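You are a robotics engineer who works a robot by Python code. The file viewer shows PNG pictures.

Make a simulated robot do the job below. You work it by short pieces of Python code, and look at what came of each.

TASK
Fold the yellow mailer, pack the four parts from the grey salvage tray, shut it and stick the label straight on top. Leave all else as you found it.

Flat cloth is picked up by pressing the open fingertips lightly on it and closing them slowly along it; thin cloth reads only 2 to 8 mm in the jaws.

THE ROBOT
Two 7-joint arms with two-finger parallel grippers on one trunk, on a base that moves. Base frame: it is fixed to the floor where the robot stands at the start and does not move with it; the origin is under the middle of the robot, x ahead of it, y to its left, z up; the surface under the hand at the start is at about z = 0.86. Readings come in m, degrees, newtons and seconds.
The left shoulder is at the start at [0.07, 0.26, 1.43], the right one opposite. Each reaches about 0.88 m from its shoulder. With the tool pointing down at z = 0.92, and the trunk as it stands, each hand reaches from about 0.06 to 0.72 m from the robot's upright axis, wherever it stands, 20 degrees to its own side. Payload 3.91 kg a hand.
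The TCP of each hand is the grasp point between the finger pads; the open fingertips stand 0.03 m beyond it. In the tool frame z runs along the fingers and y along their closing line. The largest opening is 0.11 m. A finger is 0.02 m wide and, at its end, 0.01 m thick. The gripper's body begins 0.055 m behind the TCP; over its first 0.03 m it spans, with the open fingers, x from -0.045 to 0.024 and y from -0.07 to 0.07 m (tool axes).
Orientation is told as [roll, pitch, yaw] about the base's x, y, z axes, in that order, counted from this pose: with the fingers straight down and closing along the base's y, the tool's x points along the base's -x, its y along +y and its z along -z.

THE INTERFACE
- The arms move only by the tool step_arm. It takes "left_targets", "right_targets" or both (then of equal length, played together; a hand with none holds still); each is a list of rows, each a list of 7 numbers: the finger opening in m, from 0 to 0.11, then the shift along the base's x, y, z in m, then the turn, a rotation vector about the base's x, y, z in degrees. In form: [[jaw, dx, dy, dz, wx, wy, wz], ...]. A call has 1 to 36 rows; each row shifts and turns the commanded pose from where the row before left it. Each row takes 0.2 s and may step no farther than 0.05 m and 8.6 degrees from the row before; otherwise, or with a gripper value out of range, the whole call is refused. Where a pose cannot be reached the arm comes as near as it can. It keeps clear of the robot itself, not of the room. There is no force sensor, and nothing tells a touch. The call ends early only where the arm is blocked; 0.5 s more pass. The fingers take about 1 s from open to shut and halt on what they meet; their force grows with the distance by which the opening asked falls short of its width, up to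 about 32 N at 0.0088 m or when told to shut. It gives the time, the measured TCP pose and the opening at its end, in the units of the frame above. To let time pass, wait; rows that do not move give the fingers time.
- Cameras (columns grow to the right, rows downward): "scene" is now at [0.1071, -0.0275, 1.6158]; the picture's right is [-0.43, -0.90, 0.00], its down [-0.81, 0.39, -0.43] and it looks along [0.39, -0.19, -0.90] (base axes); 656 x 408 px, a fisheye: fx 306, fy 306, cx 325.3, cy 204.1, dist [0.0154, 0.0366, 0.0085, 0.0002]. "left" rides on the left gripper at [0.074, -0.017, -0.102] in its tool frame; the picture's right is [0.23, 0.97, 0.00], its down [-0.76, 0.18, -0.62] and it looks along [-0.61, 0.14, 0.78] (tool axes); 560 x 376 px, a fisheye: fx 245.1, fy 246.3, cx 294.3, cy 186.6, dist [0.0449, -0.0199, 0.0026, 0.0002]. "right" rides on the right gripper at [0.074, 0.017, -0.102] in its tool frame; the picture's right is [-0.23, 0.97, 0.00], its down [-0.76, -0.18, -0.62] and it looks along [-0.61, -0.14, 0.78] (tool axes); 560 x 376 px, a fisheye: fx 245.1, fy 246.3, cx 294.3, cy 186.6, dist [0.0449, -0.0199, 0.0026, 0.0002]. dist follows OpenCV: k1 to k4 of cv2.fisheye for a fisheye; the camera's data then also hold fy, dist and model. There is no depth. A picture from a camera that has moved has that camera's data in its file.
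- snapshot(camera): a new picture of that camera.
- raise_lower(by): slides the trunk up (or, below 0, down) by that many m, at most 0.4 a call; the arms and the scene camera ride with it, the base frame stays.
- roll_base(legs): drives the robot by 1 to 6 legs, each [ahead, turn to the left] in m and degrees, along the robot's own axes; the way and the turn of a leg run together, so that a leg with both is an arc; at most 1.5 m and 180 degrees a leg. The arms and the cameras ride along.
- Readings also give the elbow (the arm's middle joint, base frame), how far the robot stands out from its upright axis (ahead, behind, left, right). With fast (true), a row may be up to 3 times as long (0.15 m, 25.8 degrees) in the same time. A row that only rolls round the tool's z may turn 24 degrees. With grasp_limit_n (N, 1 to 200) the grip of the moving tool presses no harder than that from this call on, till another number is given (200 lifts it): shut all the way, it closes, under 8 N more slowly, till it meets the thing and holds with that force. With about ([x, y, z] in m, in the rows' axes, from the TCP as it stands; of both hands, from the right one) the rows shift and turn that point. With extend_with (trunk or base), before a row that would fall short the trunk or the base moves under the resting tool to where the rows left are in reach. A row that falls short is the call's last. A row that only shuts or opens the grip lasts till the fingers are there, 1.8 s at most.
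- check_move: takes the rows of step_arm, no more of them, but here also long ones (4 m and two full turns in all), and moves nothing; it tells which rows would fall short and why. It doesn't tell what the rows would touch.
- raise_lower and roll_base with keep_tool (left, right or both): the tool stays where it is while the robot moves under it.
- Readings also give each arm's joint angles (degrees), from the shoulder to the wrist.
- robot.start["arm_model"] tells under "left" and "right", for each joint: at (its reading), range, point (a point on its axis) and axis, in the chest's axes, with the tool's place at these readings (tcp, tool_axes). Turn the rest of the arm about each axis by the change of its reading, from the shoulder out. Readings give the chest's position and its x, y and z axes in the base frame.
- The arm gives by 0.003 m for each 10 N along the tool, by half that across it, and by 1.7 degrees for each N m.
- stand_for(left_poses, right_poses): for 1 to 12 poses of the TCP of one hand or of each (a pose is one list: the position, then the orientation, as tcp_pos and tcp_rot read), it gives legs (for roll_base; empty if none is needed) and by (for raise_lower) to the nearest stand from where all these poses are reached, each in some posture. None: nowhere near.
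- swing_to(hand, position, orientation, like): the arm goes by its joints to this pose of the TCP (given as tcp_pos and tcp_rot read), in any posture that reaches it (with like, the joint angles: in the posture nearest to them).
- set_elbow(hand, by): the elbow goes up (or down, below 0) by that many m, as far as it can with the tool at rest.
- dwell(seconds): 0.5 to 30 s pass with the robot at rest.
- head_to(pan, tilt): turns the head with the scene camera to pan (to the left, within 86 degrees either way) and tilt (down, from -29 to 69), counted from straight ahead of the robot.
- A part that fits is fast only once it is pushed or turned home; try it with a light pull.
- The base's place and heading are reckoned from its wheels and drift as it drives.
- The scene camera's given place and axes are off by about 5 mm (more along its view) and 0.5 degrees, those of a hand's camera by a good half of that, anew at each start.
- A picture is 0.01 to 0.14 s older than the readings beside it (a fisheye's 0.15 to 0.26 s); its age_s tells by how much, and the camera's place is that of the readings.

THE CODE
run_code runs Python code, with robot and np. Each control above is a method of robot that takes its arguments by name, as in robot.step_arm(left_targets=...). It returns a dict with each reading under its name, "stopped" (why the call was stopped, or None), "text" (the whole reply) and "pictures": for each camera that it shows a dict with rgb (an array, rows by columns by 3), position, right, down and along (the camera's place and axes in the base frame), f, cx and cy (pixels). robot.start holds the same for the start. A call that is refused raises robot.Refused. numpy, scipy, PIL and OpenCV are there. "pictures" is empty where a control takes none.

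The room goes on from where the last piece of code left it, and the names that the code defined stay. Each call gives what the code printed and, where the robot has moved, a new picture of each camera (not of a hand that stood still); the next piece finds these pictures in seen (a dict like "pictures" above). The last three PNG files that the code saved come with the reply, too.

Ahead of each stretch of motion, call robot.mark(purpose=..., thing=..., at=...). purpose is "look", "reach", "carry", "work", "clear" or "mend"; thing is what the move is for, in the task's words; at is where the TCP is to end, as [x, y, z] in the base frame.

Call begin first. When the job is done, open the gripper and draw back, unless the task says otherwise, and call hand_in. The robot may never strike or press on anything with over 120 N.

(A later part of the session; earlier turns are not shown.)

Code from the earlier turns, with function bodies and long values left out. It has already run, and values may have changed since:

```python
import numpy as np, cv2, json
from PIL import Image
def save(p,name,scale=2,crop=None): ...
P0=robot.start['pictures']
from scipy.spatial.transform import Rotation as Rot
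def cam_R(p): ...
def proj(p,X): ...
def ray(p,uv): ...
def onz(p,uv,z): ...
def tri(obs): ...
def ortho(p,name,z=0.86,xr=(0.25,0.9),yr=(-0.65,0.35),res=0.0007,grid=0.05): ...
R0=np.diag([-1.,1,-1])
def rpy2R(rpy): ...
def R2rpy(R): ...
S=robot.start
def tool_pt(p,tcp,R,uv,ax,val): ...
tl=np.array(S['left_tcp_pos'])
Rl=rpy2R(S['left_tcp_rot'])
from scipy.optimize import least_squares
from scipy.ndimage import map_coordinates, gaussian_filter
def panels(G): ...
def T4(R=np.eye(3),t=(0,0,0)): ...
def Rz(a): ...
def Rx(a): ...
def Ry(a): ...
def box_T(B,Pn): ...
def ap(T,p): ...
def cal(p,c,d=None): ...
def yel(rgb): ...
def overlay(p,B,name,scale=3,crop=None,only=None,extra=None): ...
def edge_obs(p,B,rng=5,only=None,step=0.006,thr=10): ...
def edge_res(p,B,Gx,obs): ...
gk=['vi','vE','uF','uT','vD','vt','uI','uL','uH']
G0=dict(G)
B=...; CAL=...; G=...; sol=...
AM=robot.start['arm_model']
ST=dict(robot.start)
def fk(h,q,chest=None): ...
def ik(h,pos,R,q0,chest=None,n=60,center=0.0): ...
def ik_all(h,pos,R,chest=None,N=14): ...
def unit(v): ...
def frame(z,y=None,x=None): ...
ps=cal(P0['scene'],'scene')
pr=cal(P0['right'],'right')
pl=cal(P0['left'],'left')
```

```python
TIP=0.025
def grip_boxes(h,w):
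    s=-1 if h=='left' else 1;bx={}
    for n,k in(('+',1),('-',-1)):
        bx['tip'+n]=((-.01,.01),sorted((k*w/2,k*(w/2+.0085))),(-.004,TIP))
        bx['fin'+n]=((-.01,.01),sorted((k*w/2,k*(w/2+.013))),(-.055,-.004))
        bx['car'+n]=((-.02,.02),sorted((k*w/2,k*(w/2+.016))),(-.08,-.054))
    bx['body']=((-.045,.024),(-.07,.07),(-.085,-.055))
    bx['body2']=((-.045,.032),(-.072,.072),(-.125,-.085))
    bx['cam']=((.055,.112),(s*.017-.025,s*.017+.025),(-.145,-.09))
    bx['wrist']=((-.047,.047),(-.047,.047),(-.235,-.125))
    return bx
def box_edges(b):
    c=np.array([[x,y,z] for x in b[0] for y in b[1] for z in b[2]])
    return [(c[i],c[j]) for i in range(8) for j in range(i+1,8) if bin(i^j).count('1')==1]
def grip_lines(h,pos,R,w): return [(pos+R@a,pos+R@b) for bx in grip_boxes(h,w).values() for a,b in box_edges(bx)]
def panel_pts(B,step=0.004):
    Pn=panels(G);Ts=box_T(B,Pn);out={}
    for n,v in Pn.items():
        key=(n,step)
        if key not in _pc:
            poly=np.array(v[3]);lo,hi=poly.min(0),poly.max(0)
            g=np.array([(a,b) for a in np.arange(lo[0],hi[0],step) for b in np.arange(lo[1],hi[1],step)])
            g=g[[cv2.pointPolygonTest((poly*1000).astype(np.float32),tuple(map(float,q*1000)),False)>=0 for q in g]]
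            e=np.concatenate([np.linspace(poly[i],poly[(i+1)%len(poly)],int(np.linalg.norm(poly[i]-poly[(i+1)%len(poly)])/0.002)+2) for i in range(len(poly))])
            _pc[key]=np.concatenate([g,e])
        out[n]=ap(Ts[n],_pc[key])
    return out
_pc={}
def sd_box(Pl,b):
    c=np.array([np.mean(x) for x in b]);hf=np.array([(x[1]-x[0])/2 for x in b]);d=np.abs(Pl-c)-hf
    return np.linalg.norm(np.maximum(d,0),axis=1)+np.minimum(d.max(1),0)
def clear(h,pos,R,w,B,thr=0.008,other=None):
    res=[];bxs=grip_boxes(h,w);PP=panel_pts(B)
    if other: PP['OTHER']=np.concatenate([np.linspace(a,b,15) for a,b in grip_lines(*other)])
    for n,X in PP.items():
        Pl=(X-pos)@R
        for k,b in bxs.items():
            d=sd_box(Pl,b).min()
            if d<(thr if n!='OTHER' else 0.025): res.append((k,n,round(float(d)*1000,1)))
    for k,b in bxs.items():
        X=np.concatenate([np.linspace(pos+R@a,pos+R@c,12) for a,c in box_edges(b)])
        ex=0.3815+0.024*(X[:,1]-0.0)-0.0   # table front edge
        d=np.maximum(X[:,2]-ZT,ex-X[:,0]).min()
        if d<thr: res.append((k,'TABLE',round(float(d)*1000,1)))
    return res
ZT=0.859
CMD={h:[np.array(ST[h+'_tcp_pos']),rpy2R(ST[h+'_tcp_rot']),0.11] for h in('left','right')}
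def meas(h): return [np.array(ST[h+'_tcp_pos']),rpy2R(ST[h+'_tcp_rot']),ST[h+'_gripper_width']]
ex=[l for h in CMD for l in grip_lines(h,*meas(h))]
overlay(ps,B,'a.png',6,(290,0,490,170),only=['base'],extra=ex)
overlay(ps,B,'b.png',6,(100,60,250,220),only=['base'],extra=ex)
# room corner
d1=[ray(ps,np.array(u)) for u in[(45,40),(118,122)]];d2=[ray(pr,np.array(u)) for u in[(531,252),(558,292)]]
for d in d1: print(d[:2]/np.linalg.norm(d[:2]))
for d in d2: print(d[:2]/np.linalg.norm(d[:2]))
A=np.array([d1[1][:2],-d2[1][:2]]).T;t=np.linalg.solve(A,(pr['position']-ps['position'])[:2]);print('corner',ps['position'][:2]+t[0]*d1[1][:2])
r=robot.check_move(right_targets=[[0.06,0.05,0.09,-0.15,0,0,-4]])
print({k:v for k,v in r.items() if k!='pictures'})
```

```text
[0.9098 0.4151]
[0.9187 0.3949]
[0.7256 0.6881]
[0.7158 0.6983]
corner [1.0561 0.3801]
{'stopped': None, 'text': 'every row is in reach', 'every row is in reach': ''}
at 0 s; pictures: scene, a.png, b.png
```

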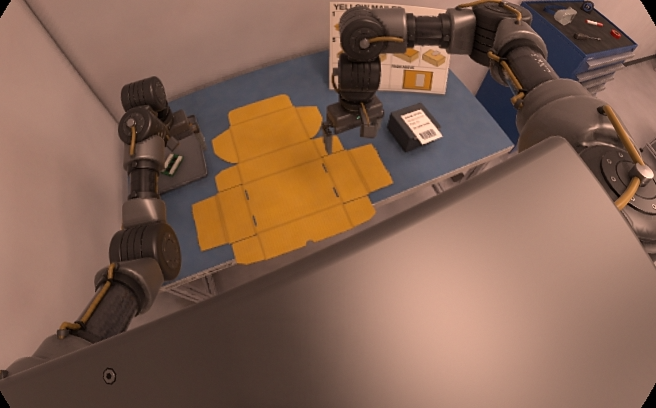

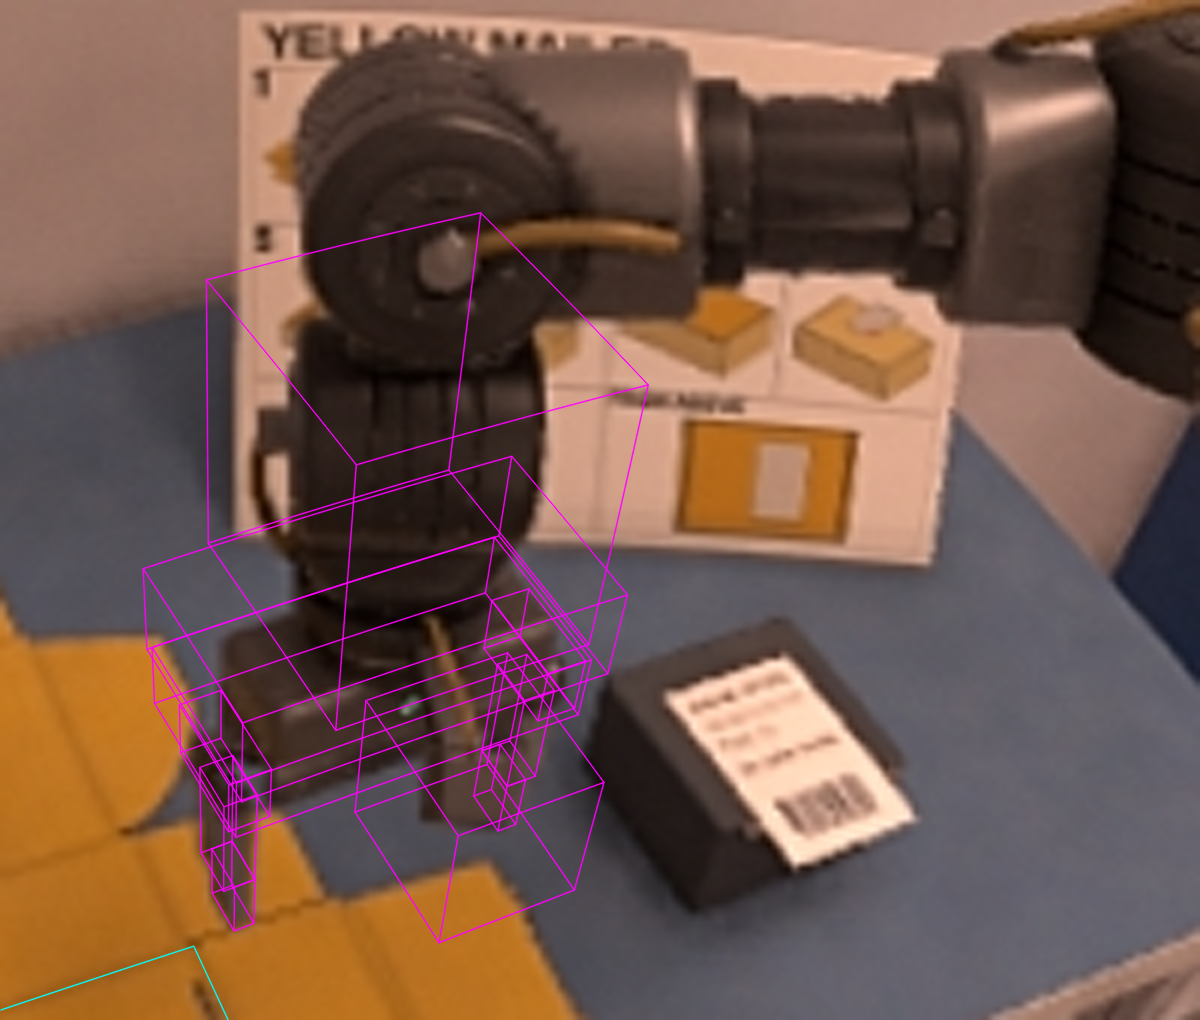

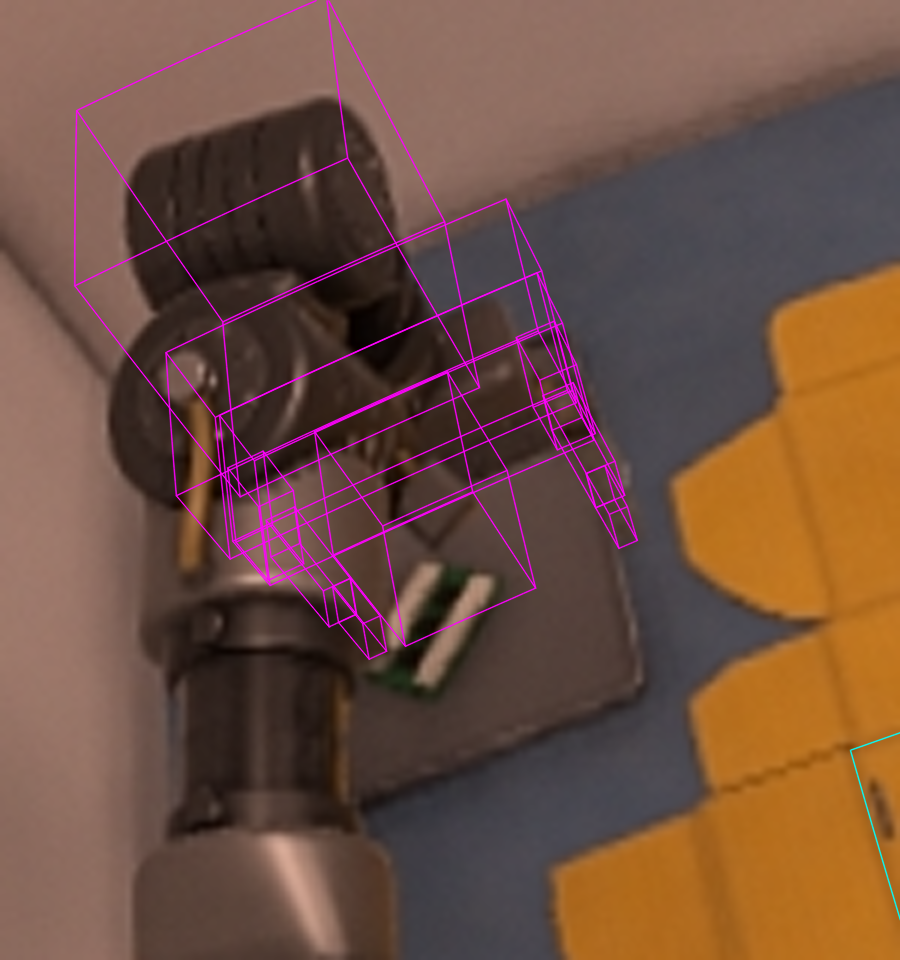

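```python
from scipy.spatial.transform import Slerp
def grip_boxes(h,w):
    s=-1 if h=='left' else 1;bx={}
    for n,k in(('+',1),('-',-1)):
        bx['tip'+n]=((-.01,.01),sorted((k*w/2,k*(w/2+.0085))),(-.004,TIP))
        bx['fin'+n]=((-.01,.01),sorted((k*w/2,k*(w/2+.013))),(-.055,-.004))
        bx['car'+n]=((-.018,.018),sorted((k*w/2,k*(w/2+.016))),(-.08,-.054))
    bx['body']=((-.045,.024),(-.06,.06),(-.085,-.055))
    bx['body2']=((-.045,.028),(-.06,.06),(-.115,-.085))
    bx['cam']=((.058,.10),(s*.017-.018,s*.017+.018),(-.135,-.09))
    bx['wrist']=((-.04,.04),(-.04,.04),(-.23,-.115))
    return bx
def bp(u,v,w=0,Bx=None):
    Bx=Bx or B; return np.array([Bx['x'],Bx['y'],Bx['z']])+Rz(Bx['yaw'])@np.array([u,v,w])
def bd(u,v,w=0,Bx=None): return Rz((Bx or B)['yaw'])@np.array([u,v,w],float)
def rv(Ra,Rb): return np.degrees(Rot.from_matrix(Rb@Ra.T).as_rotvec())
def mix(a,b,t): return [a[0]+(b[0]-a[0])*t,Rot.from_rotvec(np.radians(rv(a[1],b[1]))*t).as_matrix()@a[1],a[2]+(b[2]-a[2])*t]
def path(start,wps,v=0.04,wmax=8.0,blend=0.03):
    """wps: (pos,R,jaw[,speed[,blend]]) -> one pose per row, corners rounded"""
    K=[list(start[:3])]+[[np.array(w[0],float),w[1],w[2]] for w in wps]
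    sp=[w[3] if len(w)>3 else v for w in wps];bl=[w[4] if len(w)>4 else blend for w in wps]
    L=[max(np.linalg.norm(K[i+1][0]-K[i][0]),np.linalg.norm(rv(K[i][1],K[i+1][1]))*0.002,1e-6) for i in range(len(wps))]
    dense=[K[0]];ds=[]
    for i in range(len(wps)):
        t0=min(0.5,bl[i-1]/L[i]) if i>0 else 0; t1=1-min(0.5,bl[i]/L[i]) if i<len(wps)-1 else 1
        for t in np.linspace(t0,t1,9)[1:]: dense.append(mix(K[i],K[i+1],t));ds.append(sp[i])
        if i<len(wps)-1:
            a=mix(K[i],K[i+1],t1);c=mix(K[i+1],K[i+2],min(0.5,bl[i]/L[i+1]))
            for t in np.linspace(0,1,9)[1:]: dense.append(mix(mix(a,K[i+1],t),mix(K[i+1],c,t),t));ds.append(sp[i]+(sp[i+1]-sp[i])*t)
    dt=[max(np.linalg.norm(dense[i+1][0]-dense[i][0])/ds[i],np.linalg.norm(rv(dense[i][1],dense[i+1][1]))/wmax,abs(dense[i+1][2]-dense[i][2])/0.03,1e-9) for i in range(len(ds))]
    T=np.r_[0,np.cumsum(dt)];n=max(1,int(np.ceil(T[-1]-1e-6)));out=[]
    for t in np.linspace(0,T[-1],n+1)[1:]:
        i=min(np.searchsorted(T,t-1e-12)-1,len(dt)-1);out.append(mix(dense[i],dense[i+1],min(1,(t-T[i])/dt[i])))
    return out
def stretch(start,P,n):
    K=[start]+P;out=[]
    for t in np.linspace(0,len(P),n+1)[1:]:
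        i=min(int(np.ceil(t-1e-9))-1,len(P)-1);out.append(mix(K[i],K[i+1],t-i))
    return out
def rows(start,P):
    out=[];a=start
    for b in P:
        out.append([float(np.clip(b[2],0,0.11))]+[float(x) for x in np.r_[b[0]-a[0],rv(a[1],b[1])]]);a=b
    return out
def pad(left,right):
    n=max(len(left or []),len(right or []));o={}
    for h,P in(('left',left),('right',right)):
        if P: o[h]=P+[P[-1]]*(n-len(P))
    return o,n
def chk(left=None,right=None):
    o,n=pad(left,right);k=int(np.ceil(n/36))
    kw={h+'_targets':rows(CMD[h],P[k-1::k] if k>1 else P) for h,P in o.items()}
    print('check',n,'rows:',robot.check_move(**kw)['text'])
PIC={};LOG=[]
def upd(r):
    for k,v in r.items():
        if k not in('pictures','text'): ST[k]=v
    for c,p in (r.get('pictures') or {}).items(): PIC[c]=cal(p,c);PIC[c]['raw']=p
def status():
    for h in('left','right'):
        m=meas(h);print(h,m[0],ST[h+'_tcp_rot'],'w',m[2],'err mm',np.round((m[0]-CMD[h][0])*1000,1),'deg',np.round(rv(CMD[h][1],m[1]),1),'q',ST[h+'_joint angles'],'elb',ST[h+'_elbow'])
    print('t',ST['t'],'chest',ST['chest position'])
def go(left=None,right=None,quiet=False,**kw):
    o,n=pad(left,right);k=int(np.ceil(n/36));m=int(np.ceil(n/k))
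    for i in range(0,n,m):
        r=robot.step_arm(**{h+'_targets':rows(CMD[h],P[i:i+m]) for h,P in o.items()},**kw);upd(r);LOG.append(r['text'])
        for h,P in o.items(): CMD[h]=[np.array(x) if j<2 else x for j,x in enumerate(P[i:i+m][-1][:3])]
        extra=[l for l in r['text'].split('\n') if l.split(':')[0] not in robot.start]
        if extra: print('NOTE',extra)
        if r['stopped']:
            print('STOPPED',r['stopped']);status()
            for h in o: CMD[h][:2]=meas(h)[:2]
            return False
    if not quiet: status()
    return True
def snap(*cs):
    for c in cs or('scene','left','right'): upd(robot.snapshot(camera=c))
def simq(h,P,q=None,show=4):
    q=ST[h+'_joint angles'] if q is None else q
    for i,p in enumerate(P):
        q,ep,er=ik(h,p[0],p[1],q,n=14,center=0.05)
        if i%show==0 or i==len(P)-1 or ep>0.003 or er>1.5: print(h,i,np.round(q).astype(int),'e',round(ep,4),round(er,1),'elb',np.round(fk(h,q)[2][3],2))
    return q
def at_tip(pt,R,w,side=0,z=None,x=0,yo=0):
    "TCP pose that puts the pad end of finger 'side' (+1/-1; 0: between them) at pt"
    return [np.array(pt)-R@np.array([x,side*(w/2+yo),TIP if z is None else z]),R,w]
sn=lambda a:np.sin(np.radians(a));cs=lambda a:np.cos(np.radians(a))
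Rf=frame(bd(cs(50),0,-sn(50)),x=bd(0,1));print(Rf)
low=-1 if Rf[2,1]>0 else 1
def fw(phi,r=0.062,v=0.08,R=Rf,w=0.07): return at_tip(bp(-G['D']-r*cs(phi),v,r*sn(phi)),R,w,low)
f0=fw(-20,0.068);pre=[f0[0]-Rf[:,2]*0.06,Rf,0.07]
PL=path(CMD['left'],[(np.array([0.42,0.03,1.03]),mix(CMD['left'],pre,0.65)[1],0.08,0.04,0.06),(*pre,0.03,0.02),(*f0,0.015)])
Rv=frame((0,0,-1),y=bd(0,1))
hold=at_tip(bp(0.03,-0.07,0.008),Rv,0.05)
PR=path(CMD['right'],[(hold[0]+[0,0,0.05],Rv,0.05,0.035,0.04),(*hold,0.015)])
chk(PL,PR);q=simq('left',PL+[fw(a) for a in range(-10,130,10)]);simq('right',PR)
for a in(-20,0,30,60,90,120):
    print(a,clear('left',*(f0 if a<0 else fw(a)),dict(B,front=max(a,0)),other=('right',*hold)))
```

```text
[[ 0.0674  0.7643  0.6413]
 [ 0.9977 -0.0516 -0.0433]
 [-0.      0.6428 -0.766 ]]
check 17 rows: left hand would fall short: row 3, 4, 5, 6, 7, 8, 9, 10 (row 3: the arm would meet the robot's body; short by 0.018 m and 5.0 degrees; another posture of the arm reaches the last pose; with extend_with the robot looks for a place from which the rows are in reach)
left 0 [  36   -8  -15   75   -2 -110   12] e 0.0 0.0 elb [0.32 0.2  1.15]
left 4 [  23   -2  -34  100   -9 -112    7] e 0.0 0.0 elb [0.24 0.23 1.09]
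left 8 [  21    7  -60  112  -19 -108   14] e 0.0 0.0 elb [0.22 0.28 1.08]
left 12 [ 37   8 -99 105 -33 -97  41] e 0.0 0.0 elb [0.29 0.28 1.12]
left 16 [  45    3 -112   92  -32  -84   51] e 0.0 0.0 elb [0.33 0.25 1.16]
left 20 [ 41   7 -99 100 -38 -91  44] e 0.0 0.0 elb [0.32 0.27 1.14]
left 24 [ 38   8 -88 102 -40 -92  35] e 0.0 0.0 elb [0.31 0.28 1.13]
left 28 [ 41   8 -84  98 -40 -87  31] e 0.0 0.0 elb [0.32 0.28 1.14]
left 30 [ 44   7 -87  94 -38 -83  32] e 0.0 0.0 elb [0.33 0.28 1.16]
right 0 [ 76  35 -96 100 -78 -13 155] e 0.0 0.0 elb [ 0.39 -0.45  1.35]
right 4 [ 69  21 -99  77 -69 -15 148] e 0.0 0.0 elb [ 0.41 -0.37  1.29]
right 7 [ 63  18 -97  67 -65 -18 141] e 0.0 0.0 elb [ 0.4  -0.35  1.26]
-20 [('tip-', 'front', 4.8), ('fin-', 'front', 5.5)]
0 [('tip-', 'front', -3.0)]
30 [('tip-', 'front', -3.8)]
60 [('tip-', 'front', 0.6)]
90 [('tip-', 'front', 0.6)]
120 [('tip-', 'front', 0.3)]
at 0 s; pictures: scene
```

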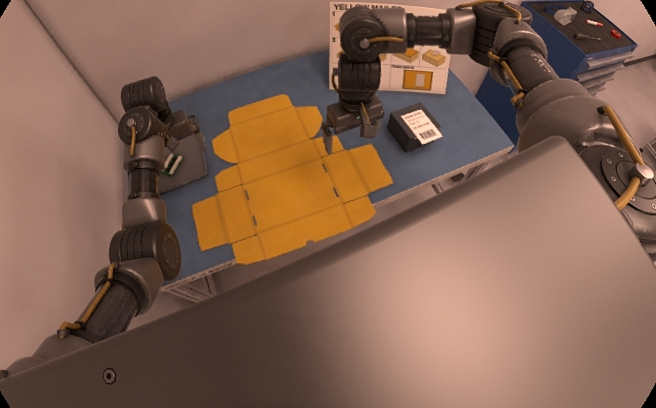

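```python
def ck(h,poses,start=None):
    t=robot.check_move(**{h+'_targets':rows(CMD[h],poses)})['text'];return t
for h,v in(('left',0.08),('right',-0.05)):
  for sg in(1,-1):
    for tau in(45,60):
        Rf=frame(bd(cs(tau),0,-sn(tau)),x=bd(0,sg));low=-1 if Rf[2,1]>0 else 1
        f0=fw(-20,0.068,v,Rf);pre=[f0[0]-Rf[:,2]*0.04,Rf,0.07]
        print(h,sg,tau,ck(h,[pre,f0,fw(30,0.062,v,Rf),fw(80,0.062,v,Rf),fw(125,0.062,v,Rf)]))
```

```text
left 1 45 every row is in reach
left 1 60 every row is in reach
left -1 45 every row is in reach
left -1 60 every row is in reach
right 1 45 right hand would fall short: row 1, 2, 3 (row 1: joint 5, 7 at its end (1 is at the shoulder); short by 0.195 m and 81.0 degrees; another posture of the arm reaches the last pose; with extend_with the robot looks for a place from which the rows are in reach)
right 1 60 right hand would fall short: row 1, 2, 3, 4, 5 (row 1: joint 5, 7 at its end (1 is at the shoulder); short by 0.188 m and 80.0 degrees; another posture of the arm reaches the last pose; with extend_with the robot looks for a place from which the rows are in reach)
right -1 45 right hand would fall short: row 1, 2, 3, 4 (row 1: joint 5, 7 at its end (1 is at the shoulder); short by 0.085 m and 34.0 degrees; another posture of the arm reaches the last pose; with extend_with the robot looks for a place from which the rows are in reach)
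right -1 60 every row is in reach
at 0 s; pictures: scene
```

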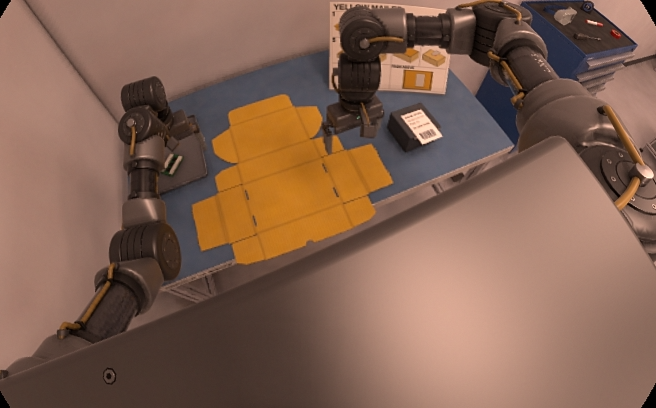

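```python
for sg,tau in((1,50),(1,55),(1,60)):
    Rf=frame(bd(cs(tau),0,-sn(tau)),x=bd(0,sg));low=-1 if Rf[2,1]>0 else 1
    f0=fw(-20,0.069,0.08,Rf);pre=[f0[0]-Rf[:,2]*0.05+[-0.005,0,0],Rf,0.07]
    for v in(0.04,0.03,0.02):
        PL=path(CMD['left'],[(*pre,v,0.015),(*f0,0.015)])
        print(sg,tau,v,end=' ');chk(PL)
for i,p in enumerate(PL): print(i,p[0],clear('left',*p,B,thr=0.015))
```

```text
1 50 0.04 check 16 rows: every row is in reach
1 50 0.03 check 16 rows: every row is in reach
1 50 0.02 check 21 rows: every row is in reach
1 55 0.04 check 16 rows: every row is in reach
1 55 0.03 check 16 rows: every row is in reach
1 55 0.02 check 21 rows: every row is in reach
1 60 0.04 check 16 rows: left hand would fall short: row 4, 5, 6, 7, 8, 9, 10, 11, 12 (row 4: the arm would meet the robot's body; short by 0.012 m and 3.0 degrees; another posture of the arm reaches the last pose; with extend_with the robot looks for a place from which the rows are in reach)
1 60 0.03 check 16 rows: left hand would fall short: row 4, 5, 6, 7, 8, 9, 10, 11, 12 (row 4: the arm would meet the robot's body; short by 0.013 m and 4.0 degrees; another posture of the arm reaches the last pose; with extend_with the robot looks for a place from which the rows are in reach)
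1 60 0.02 check 21 rows: left hand would fall short: row 5, 6, 7, 8, 9, 10, 11, 12, 13, 14, 15, 16, 17 (row 5: the arm would meet the robot's body; short by 0.005 m and 1.0 degrees; another posture of the arm reaches the last pose; with extend_with the robot looks for a place from which the rows are in reach)
0 [0.6174 0.1147 1.0402] []
1 [0.6013 0.1069 1.033 ] []
2 [0.5852 0.0991 1.0258] []
3 [0.5692 0.0913 1.0186] []
4 [0.5531 0.0835 1.0114] []
5 [0.537  0.0757 1.0042] []
6 [0.5209 0.0679 0.9971] []
7 [0.5048 0.0601 0.9899] []
8 [0.4887 0.0523 0.9827] []
9 [0.4726 0.0445 0.9755] []
10 [0.4565 0.0367 0.9683] []
11 [0.4405 0.0289 0.9611] []
12 [0.4244 0.0211 0.9539] []
13 [0.4083 0.0133 0.9467] []
14 [0.3922 0.0055 0.9395] []
15 [ 0.3761 -0.0023  0.9323] []
16 [ 0.36   -0.0101  0.9251] []
17 [ 0.3537 -0.016   0.9124] []
18 [ 0.3614 -0.0168  0.9002] [('tip-', 'front', 4.1)]
19 [ 0.3696 -0.0172  0.8883] [('tip-', 'front', 2.3)]
20 [ 0.3778 -0.0177  0.8764] [('tip+', 'base', 12.2), ('tip+', 'front', 11.4), ('tip-', 'front', 1.1), ('fin-', 'front', 2.6), ('tip+', 'TABLE', 13.2)]
at 0 s; pictures: scene
```

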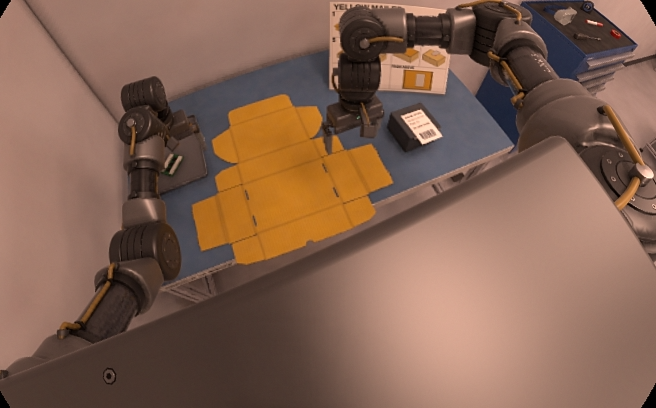

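```python
Rf=frame(bd(cs(50),0,-sn(50)),x=bd(0,1));low=-1 if Rf[2,1]>0 else 1
f0=fw(-22,0.070,0.08,Rf);pre=[f0[0]-Rf[:,2]*0.04+[-0.012,0,0],Rf,0.07]
Rp=frame((0,0,-1),x=bd(0,1))
seq=[pre,f0,fw(30,0.062,0.08,Rf),fw(80,0.062,0.08,Rf),fw(125,0.062,0.08,Rf),fw(80,0.062,0.08,Rf),at_tip(bp(-0.08,0.08,0.02),Rp,0.02)]
print(ck('left',seq))
print(ck('left',seq+[at_tip(bp(-0.08,0.03,0.02),Rp,0.02)]))
Rs=frame(bd(0,-cs(45),-sn(45)),x=bd(-1,0))
print(ck('left',seq+[at_tip(bp(0,0.28,0.02),Rs,0.1),at_tip(bp(0,0.125,0.17),Rs,0.1),at_tip(bp(0,0.12,0.1),Rv,0.1),at_tip(bp(0,0.12,0.02),Rv,0.1)]))
print(ck('left',[at_tip(bp(0,0.28,0.02),Rs,0.1),at_tip(bp(0,0.125,0.17),Rs,0.1),at_tip(bp(0,0.12,0.1),Rv,0.1),at_tip(bp(0,0.12,0.02),Rv,0.1),at_tip(bp(0,0.05,0.0),Rv,0.1)]))
PL=path(CMD['left'],[(*pre,0.035,0.012),(*f0,0.015)])
for i,p in enumerate(PL): print(i,p[0],clear('left',*p,B,thr=0.015))
chk(PL,PR)
```

```text
left hand would fall short: row 7 (row 7: the arm would meet the robot's body; short by 0.012 m and 7.0 degrees; another posture of the arm reaches the last pose; with extend_with the robot looks for a place from which the rows are in reach)
left hand would fall short: row 7, 8 (row 7: the arm would meet the robot's body; short by 0.012 m and 7.0 degrees; another posture of the arm reaches the last pose; with extend_with the robot looks for a place from which the rows are in reach)
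left hand would fall short: row 7, 8, 9, 10, 11 (row 7: the arm would meet the robot's body; short by 0.012 m and 7.0 degrees; another posture of the arm reaches the last pose; with extend_with the robot looks for a place from which the rows are in reach)
left hand would fall short: row 2, 3, 4, 5 (row 2: the arm would meet the robot's body; short by 0.206 m and 0.0 degrees; another posture of the arm reaches the last pose; with extend_with the robot looks for a place from which the rows are in reach)
0 [0.6105 0.1119 1.0366] []
1 [0.5875 0.1014 1.0259] []
2 [0.5644 0.0908 1.0151] []
3 [0.5414 0.0802 1.0044] []
4 [0.5184 0.0697 0.9936] []
5 [0.4954 0.0591 0.9828] []
6 [0.4724 0.0485 0.9721] []
7 [0.4494 0.038  0.9613] []
8 [0.4263 0.0274 0.9505] []
9 [0.4033 0.0168 0.9398] []
10 [0.3803 0.0062 0.929 ] []
11 [ 0.3573 -0.0043  0.9183] [('tip-', 'front', 14.6)]
12 [ 0.338  -0.0148  0.9053] []
13 [ 0.3484 -0.0162  0.8944] [('tip-', 'front', 12.9)]
14 [ 0.3595 -0.0167  0.8853] [('tip-', 'front', 10.2)]
15 [ 0.3707 -0.0172  0.8763] [('tip-', 'front', 7.4), ('fin-', 'front', 7.5)]
check 16 rows: every row is in reach
at 0 s; pictures: scene
```

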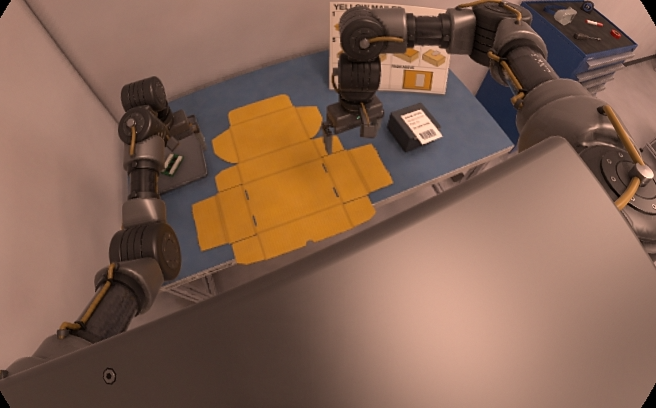

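```python
def virt(poses,hd,dx=0,dy=0):
    return [[Rz(-hd)@(p[0]-np.array([dx,dy,0])),Rz(-hd)@p[1],p[2]] for p in poses]
Rv=frame((0,0,-1),y=bd(0,1))
Rt=frame(bd(cs(50),0,-sn(50)),y=bd(0,1));Rt2=frame(bd(cs(80),0,-sn(80)),y=bd(0,1))
seq=[pre,f0,fw(30,0.062,0.08,Rf),fw(80,0.062,0.08,Rf),fw(125,0.062,0.08,Rf),fw(80,0.062,0.08,Rf),at_tip(bp(-0.08,0.08,0.02),Rp,0.02)]
seq2=[at_tip(bp(-0.06,0.26,0.0),Rt,0.0),at_tip(bp(-0.05,0.125,0.15),Rt,0.0),at_tip(bp(0,0.07,0.09),Rt2,0.0),at_tip(bp(0,0.12,0.02),Rv,0.1),at_tip(bp(0,0.05,0.0),Rv,0.1)]
for hd,dx in((-10,0),(-14,0),(-18,0),(-14,0.075),(-18,0.075)):
    print(hd,dx,ck('left',virt(seq,hd,dx))[:110],'|',ck('left',virt(seq2,hd,dx))[:110])
```

```text
-10 0 every row is in reach | left hand would fall short: row 5 (row 5: the arm would meet the robot's body; short by 0.049 m and 0.0 degree
-14 0 every row is in reach | every row is in reach
-18 0 every row is in reach | left hand would fall short: row 2, 3, 4, 5 (row 2: the arm would meet the robot's body; short by 0.053 m and 0
-14 0.075 every row is in reach | every row is in reach
-18 0.075 every row is in reach | every row is in reach
at 0 s; pictures: scene
```

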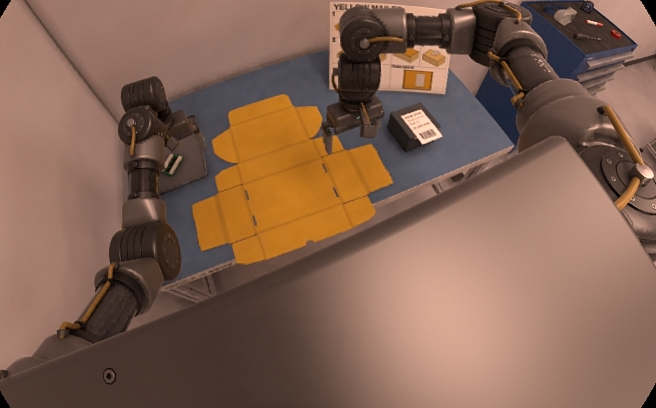

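```python
robot.mark(purpose="reach",thing="yellow mailer",at=[0.644,-0.034,1.047])
r=robot.roll_base(legs=[[0,-14]]);upd(r);print(r['text'])
for h in CMD: CMD[h][:2]=meas(h)[:2]
snap()
save(PIC['scene'],'a.png',3)
overlay(PIC['left'],B,'b.png',2.5);overlay(PIC['right'],B,'c.png',2.5)
```

```text
t: 1.9
left_tcp_pos: [0.6453, -0.0307, 1.0463]
left_tcp_rot: [0.0, 0.0, -13.8]
left_gripper_width: 0.11
left_joint angles: [41.2, -9.1, -10.3, 66.2, 0.0, -108.3, 13.7]
left_elbow: [0.3776, 0.1086, 1.1711]
right_tcp_pos: [0.4, -0.3779, 1.0537]
right_tcp_rot: [0.0, 0.2, -13.8]
right_gripper_width: 0.1099
right_joint angles: [77.1, 39.3, -92.8, 104.8, -81.9, -12.4, 154.8]
right_elbow: [0.2501, -0.5514, 1.357]
trunk travel left (down, up): [-0.94, 0.0]
robot x, y, heading: [-0.0004, 0.0028, -14.0]
stands out: [0.68, 0.284, 0.326, 0.543]
chest position: [0.0007, 0.0005, 1.4287]
chest axes: [[0.9714, -0.2376, -0.0004], [0.2376, 0.9714, -0.0005], [0.0005, 0.0004, 1.0]]
head pan, tilt: [-25.7, 64.4]
at 2 s; pictures: scene, right, left, a.png, b.png, c.png
```

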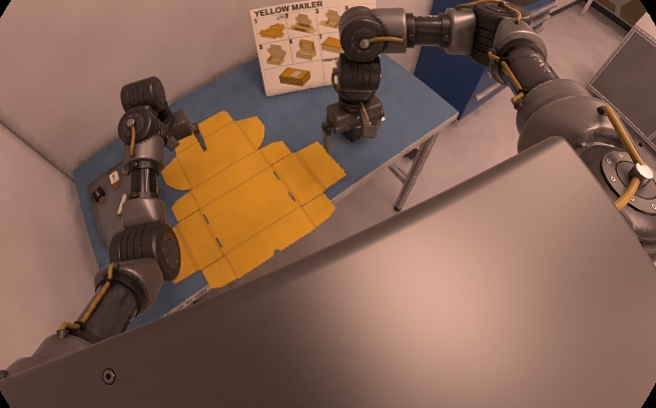

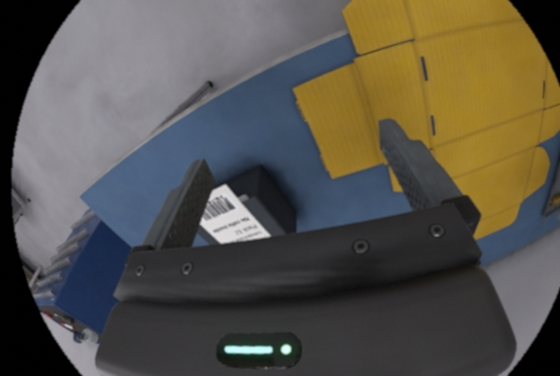

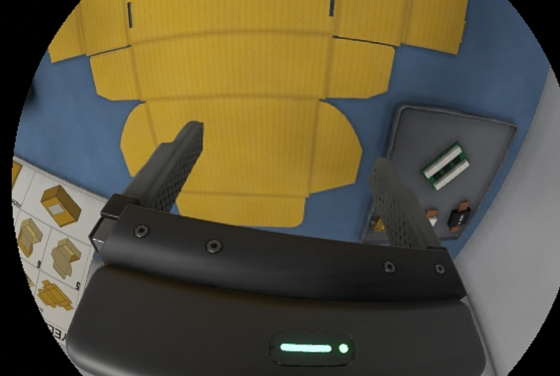

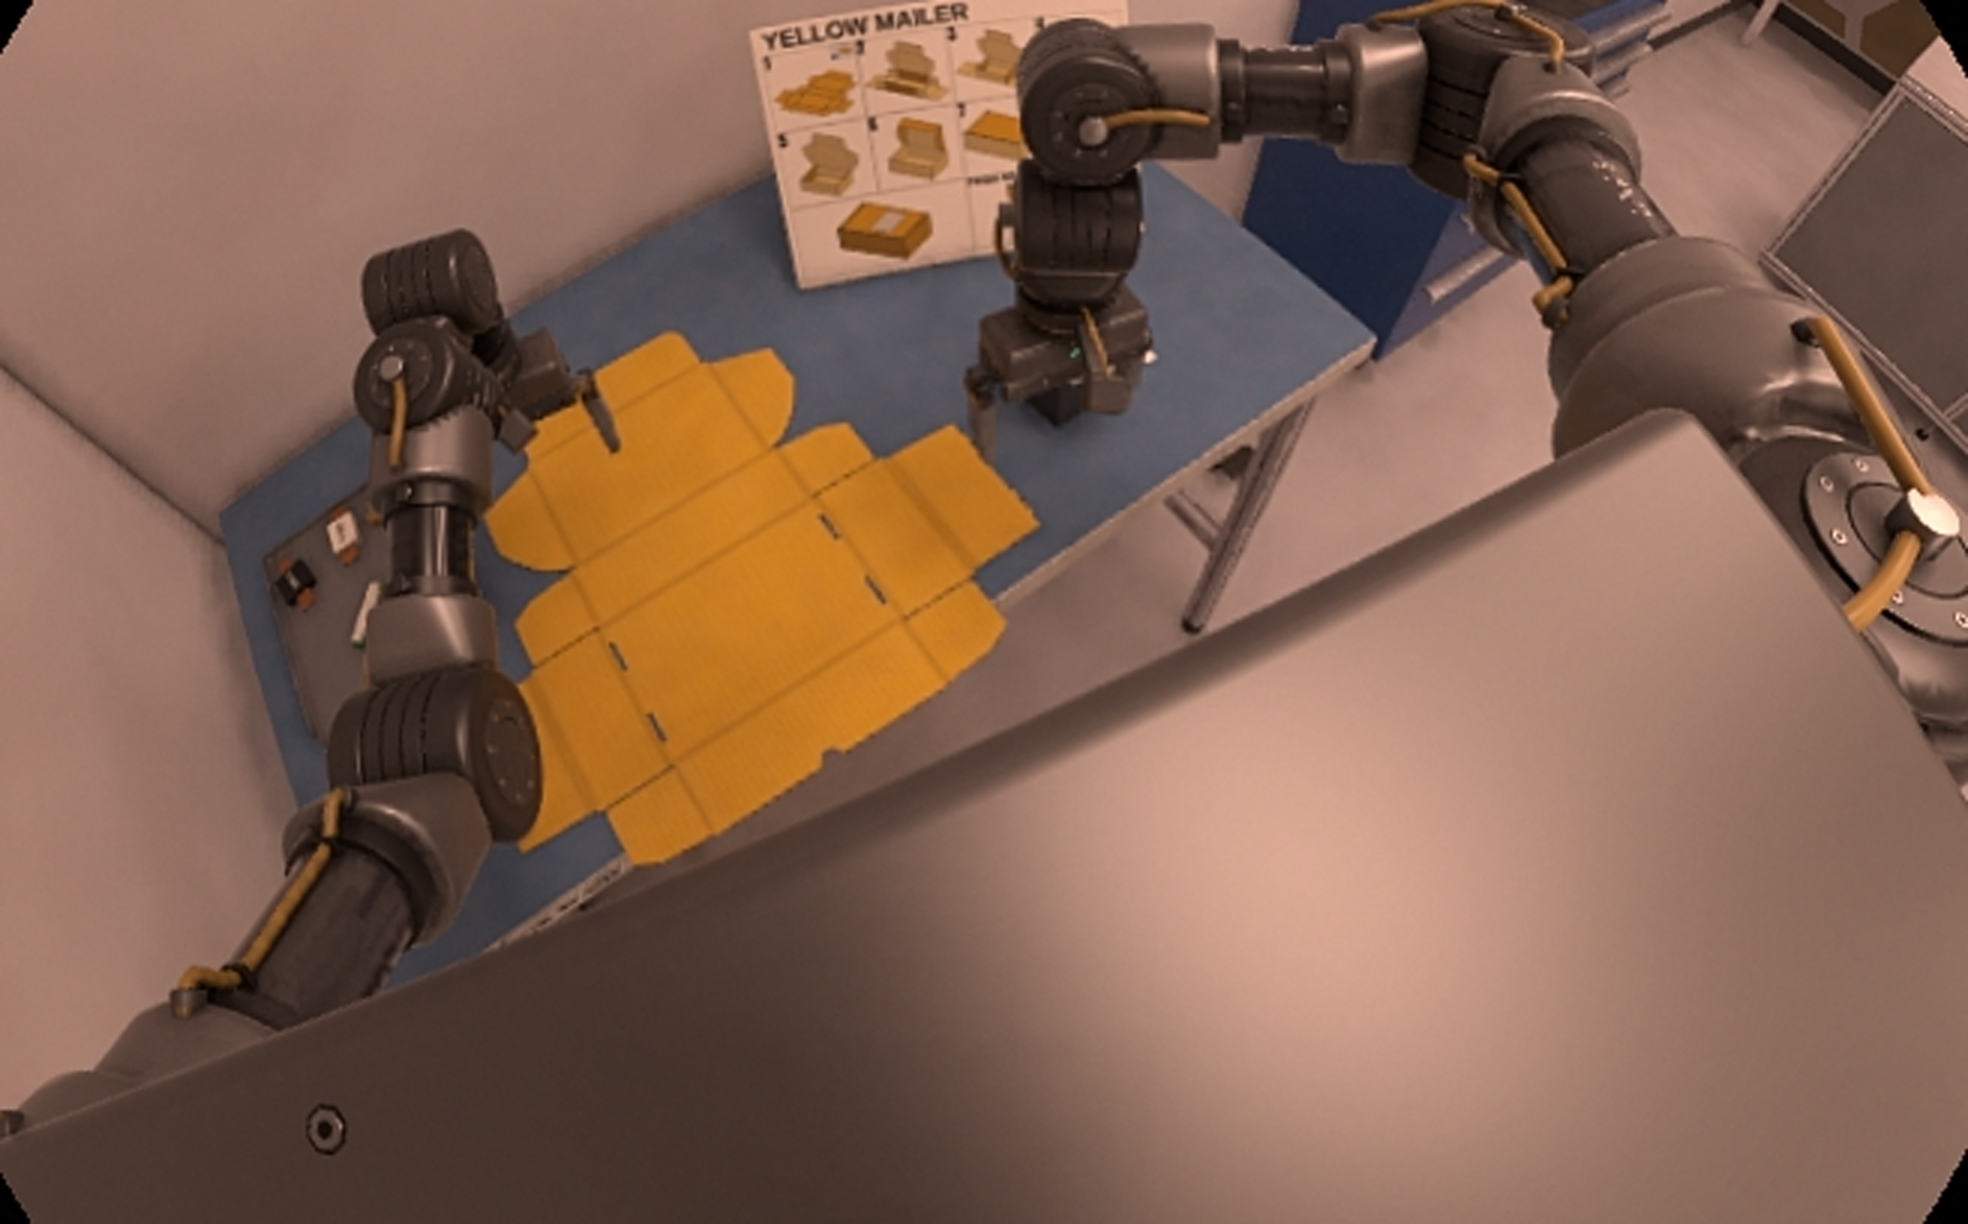

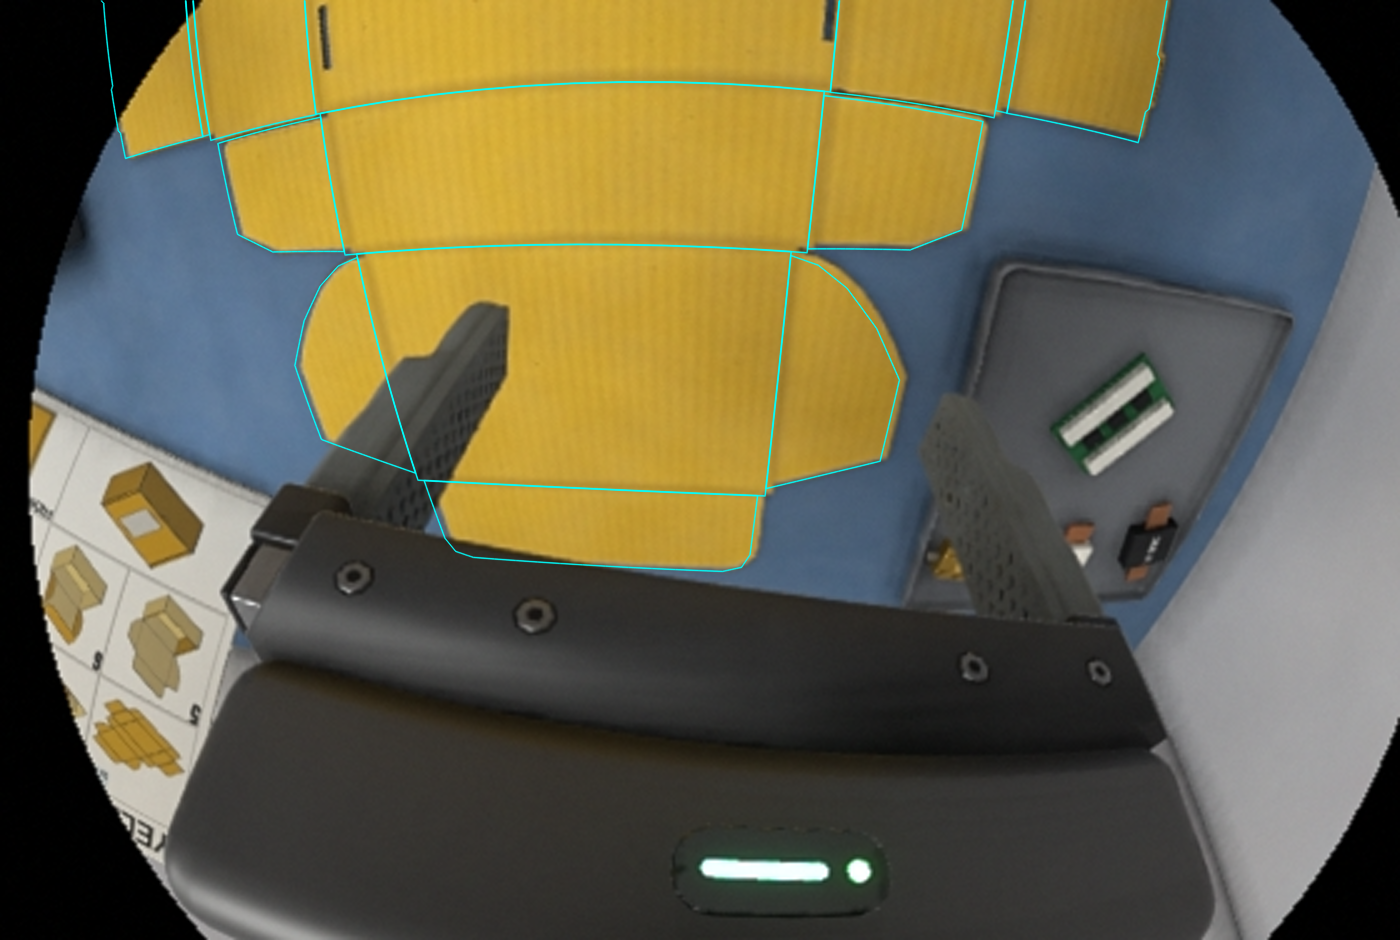

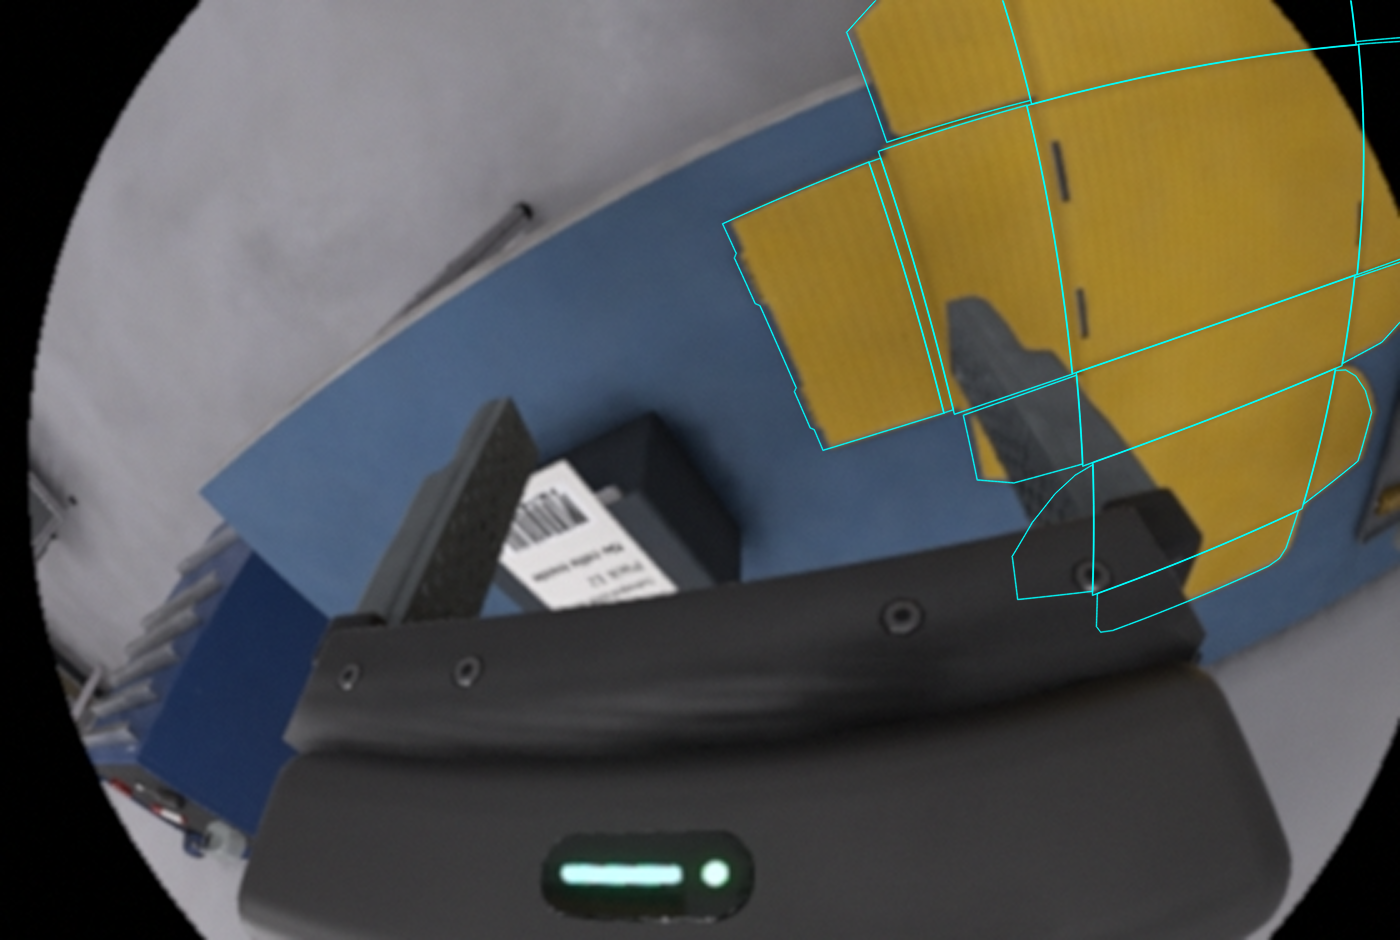

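```python
P1={c:PIC[c]['raw'] for c in PIC};B0=dict(B)
def fit(B,keys,cams=('scene','left','right'),rngs=(5,3,2),only=None,verbose=True,pics=None):
    B=dict(B);pics=pics or PIC
    sc=np.array([0.001 if k in'xyz' else 1.0 for k in keys]);x00=np.array([B.get(k,0) for k in keys],float)
    for rg in rngs:
        OB={c:edge_obs(pics[c],B,rng=rg,only=only) for c in cams}
        def f(x):
            Bx=dict(B);Bx.update(zip(keys,x));return np.concatenate([edge_res(pics[c],Bx,G,OB[c])/0.5 for c in cams]+[(x-x00)/sc/30])
        sol=least_squares(f,np.array([B.get(k,0) for k in keys],float),loss='cauchy',x_scale=sc);B.update(zip(keys,map(float,sol.x)))
    if verbose: print({c:len(OB[c]) for c in OB},'med',np.median(np.abs(sol.fun)).round(2),{k:round(B[k],4) for k in keys})
    return B
B=fit(B,['x','y','yaw'])
DS=[(P0,B0),(P1,B)]
def bundle(DS,rng=2):
    global CAL
    OBs=[{c:edge_obs(cal(P[c],c),Bk,rng=rng) for c in P} for P,Bk in DS]
    def unpack(x):
        Cx={c:x[6*i:6+6*i] for i,c in enumerate(CAL)}
        return Cx,[dict(Bk,z=x[18],x=x[19+3*k],y=x[20+3*k],yaw=x[21+3*k]) for k,(P,Bk) in enumerate(DS)]
    def f(x):
        Cx,Bs=unpack(x);r=[]
        for (P,_),Bk,OB in zip(DS,Bs,OBs): r+=[edge_res(cal(P[c],c,Cx[c]),Bk,G,OB[c])/1.5 for c in P]
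        for c in Cx:
            k=1 if c=='scene' else 0.6
            r+= [Cx[c][:3]/(0.004*k),Cx[c][3:]/np.radians(0.4*k)]
        return np.concatenate(r)
    x0=np.r_[np.concatenate([CAL[c] for c in CAL]),DS[0][1]['z'],np.ravel([[Bk['x'],Bk['y'],Bk['yaw']] for P,Bk in DS])]
    sol=least_squares(f,x0,loss='soft_l1',x_scale=np.r_[[.001]*19,[.001,.001,.1]*len(DS)]);CAL,Bs=unpack(sol.x)
    print(np.std(sol.fun),CAL,[{k:round(float(v),4) for k,v in b.items()} for b in Bs]);return Bs
B0,B=bundle(DS);snap()
save(PIC['scene'],'a.png',10,(245,0,375,100))
save(np.ascontiguousarray(PIC['left']['rgb'][150:345,5:110][::-1,::-1]),'b.png',7)
ortho(PIC['scene'],'c.png',z=0.859,xr=(0.28,1.08),yr=(-0.9,0.42),res=0.0009);
```

```text
{'scene': 237, 'left': 138, 'right': 111} med 0.52 {'x': 0.4988, 'y': -0.1024, 'yaw': -3.6243}
0.18145475495011865 {'scene': array([ 0.0034,  0.0012, -0.0029, -0.0066, -0.0057, -0.0055]), 'left': array([ 0.0006,  0.0002, -0.0002, -0.0022,  0.0042,  0.0075]), 'right': array([ 0.0002,  0.0004,  0.0018, -0.002 , -0.0011,  0.0034])} [{'x': 0.4998, 'y': -0.1055, 'z': 0.8603, 'yaw': -3.9068}, {'x': 0.4993, 'y': -0.1019, 'z': 0.8603, 'yaw': -3.6738}]
at 2 s; pictures: a.png, b.png, c.png
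```

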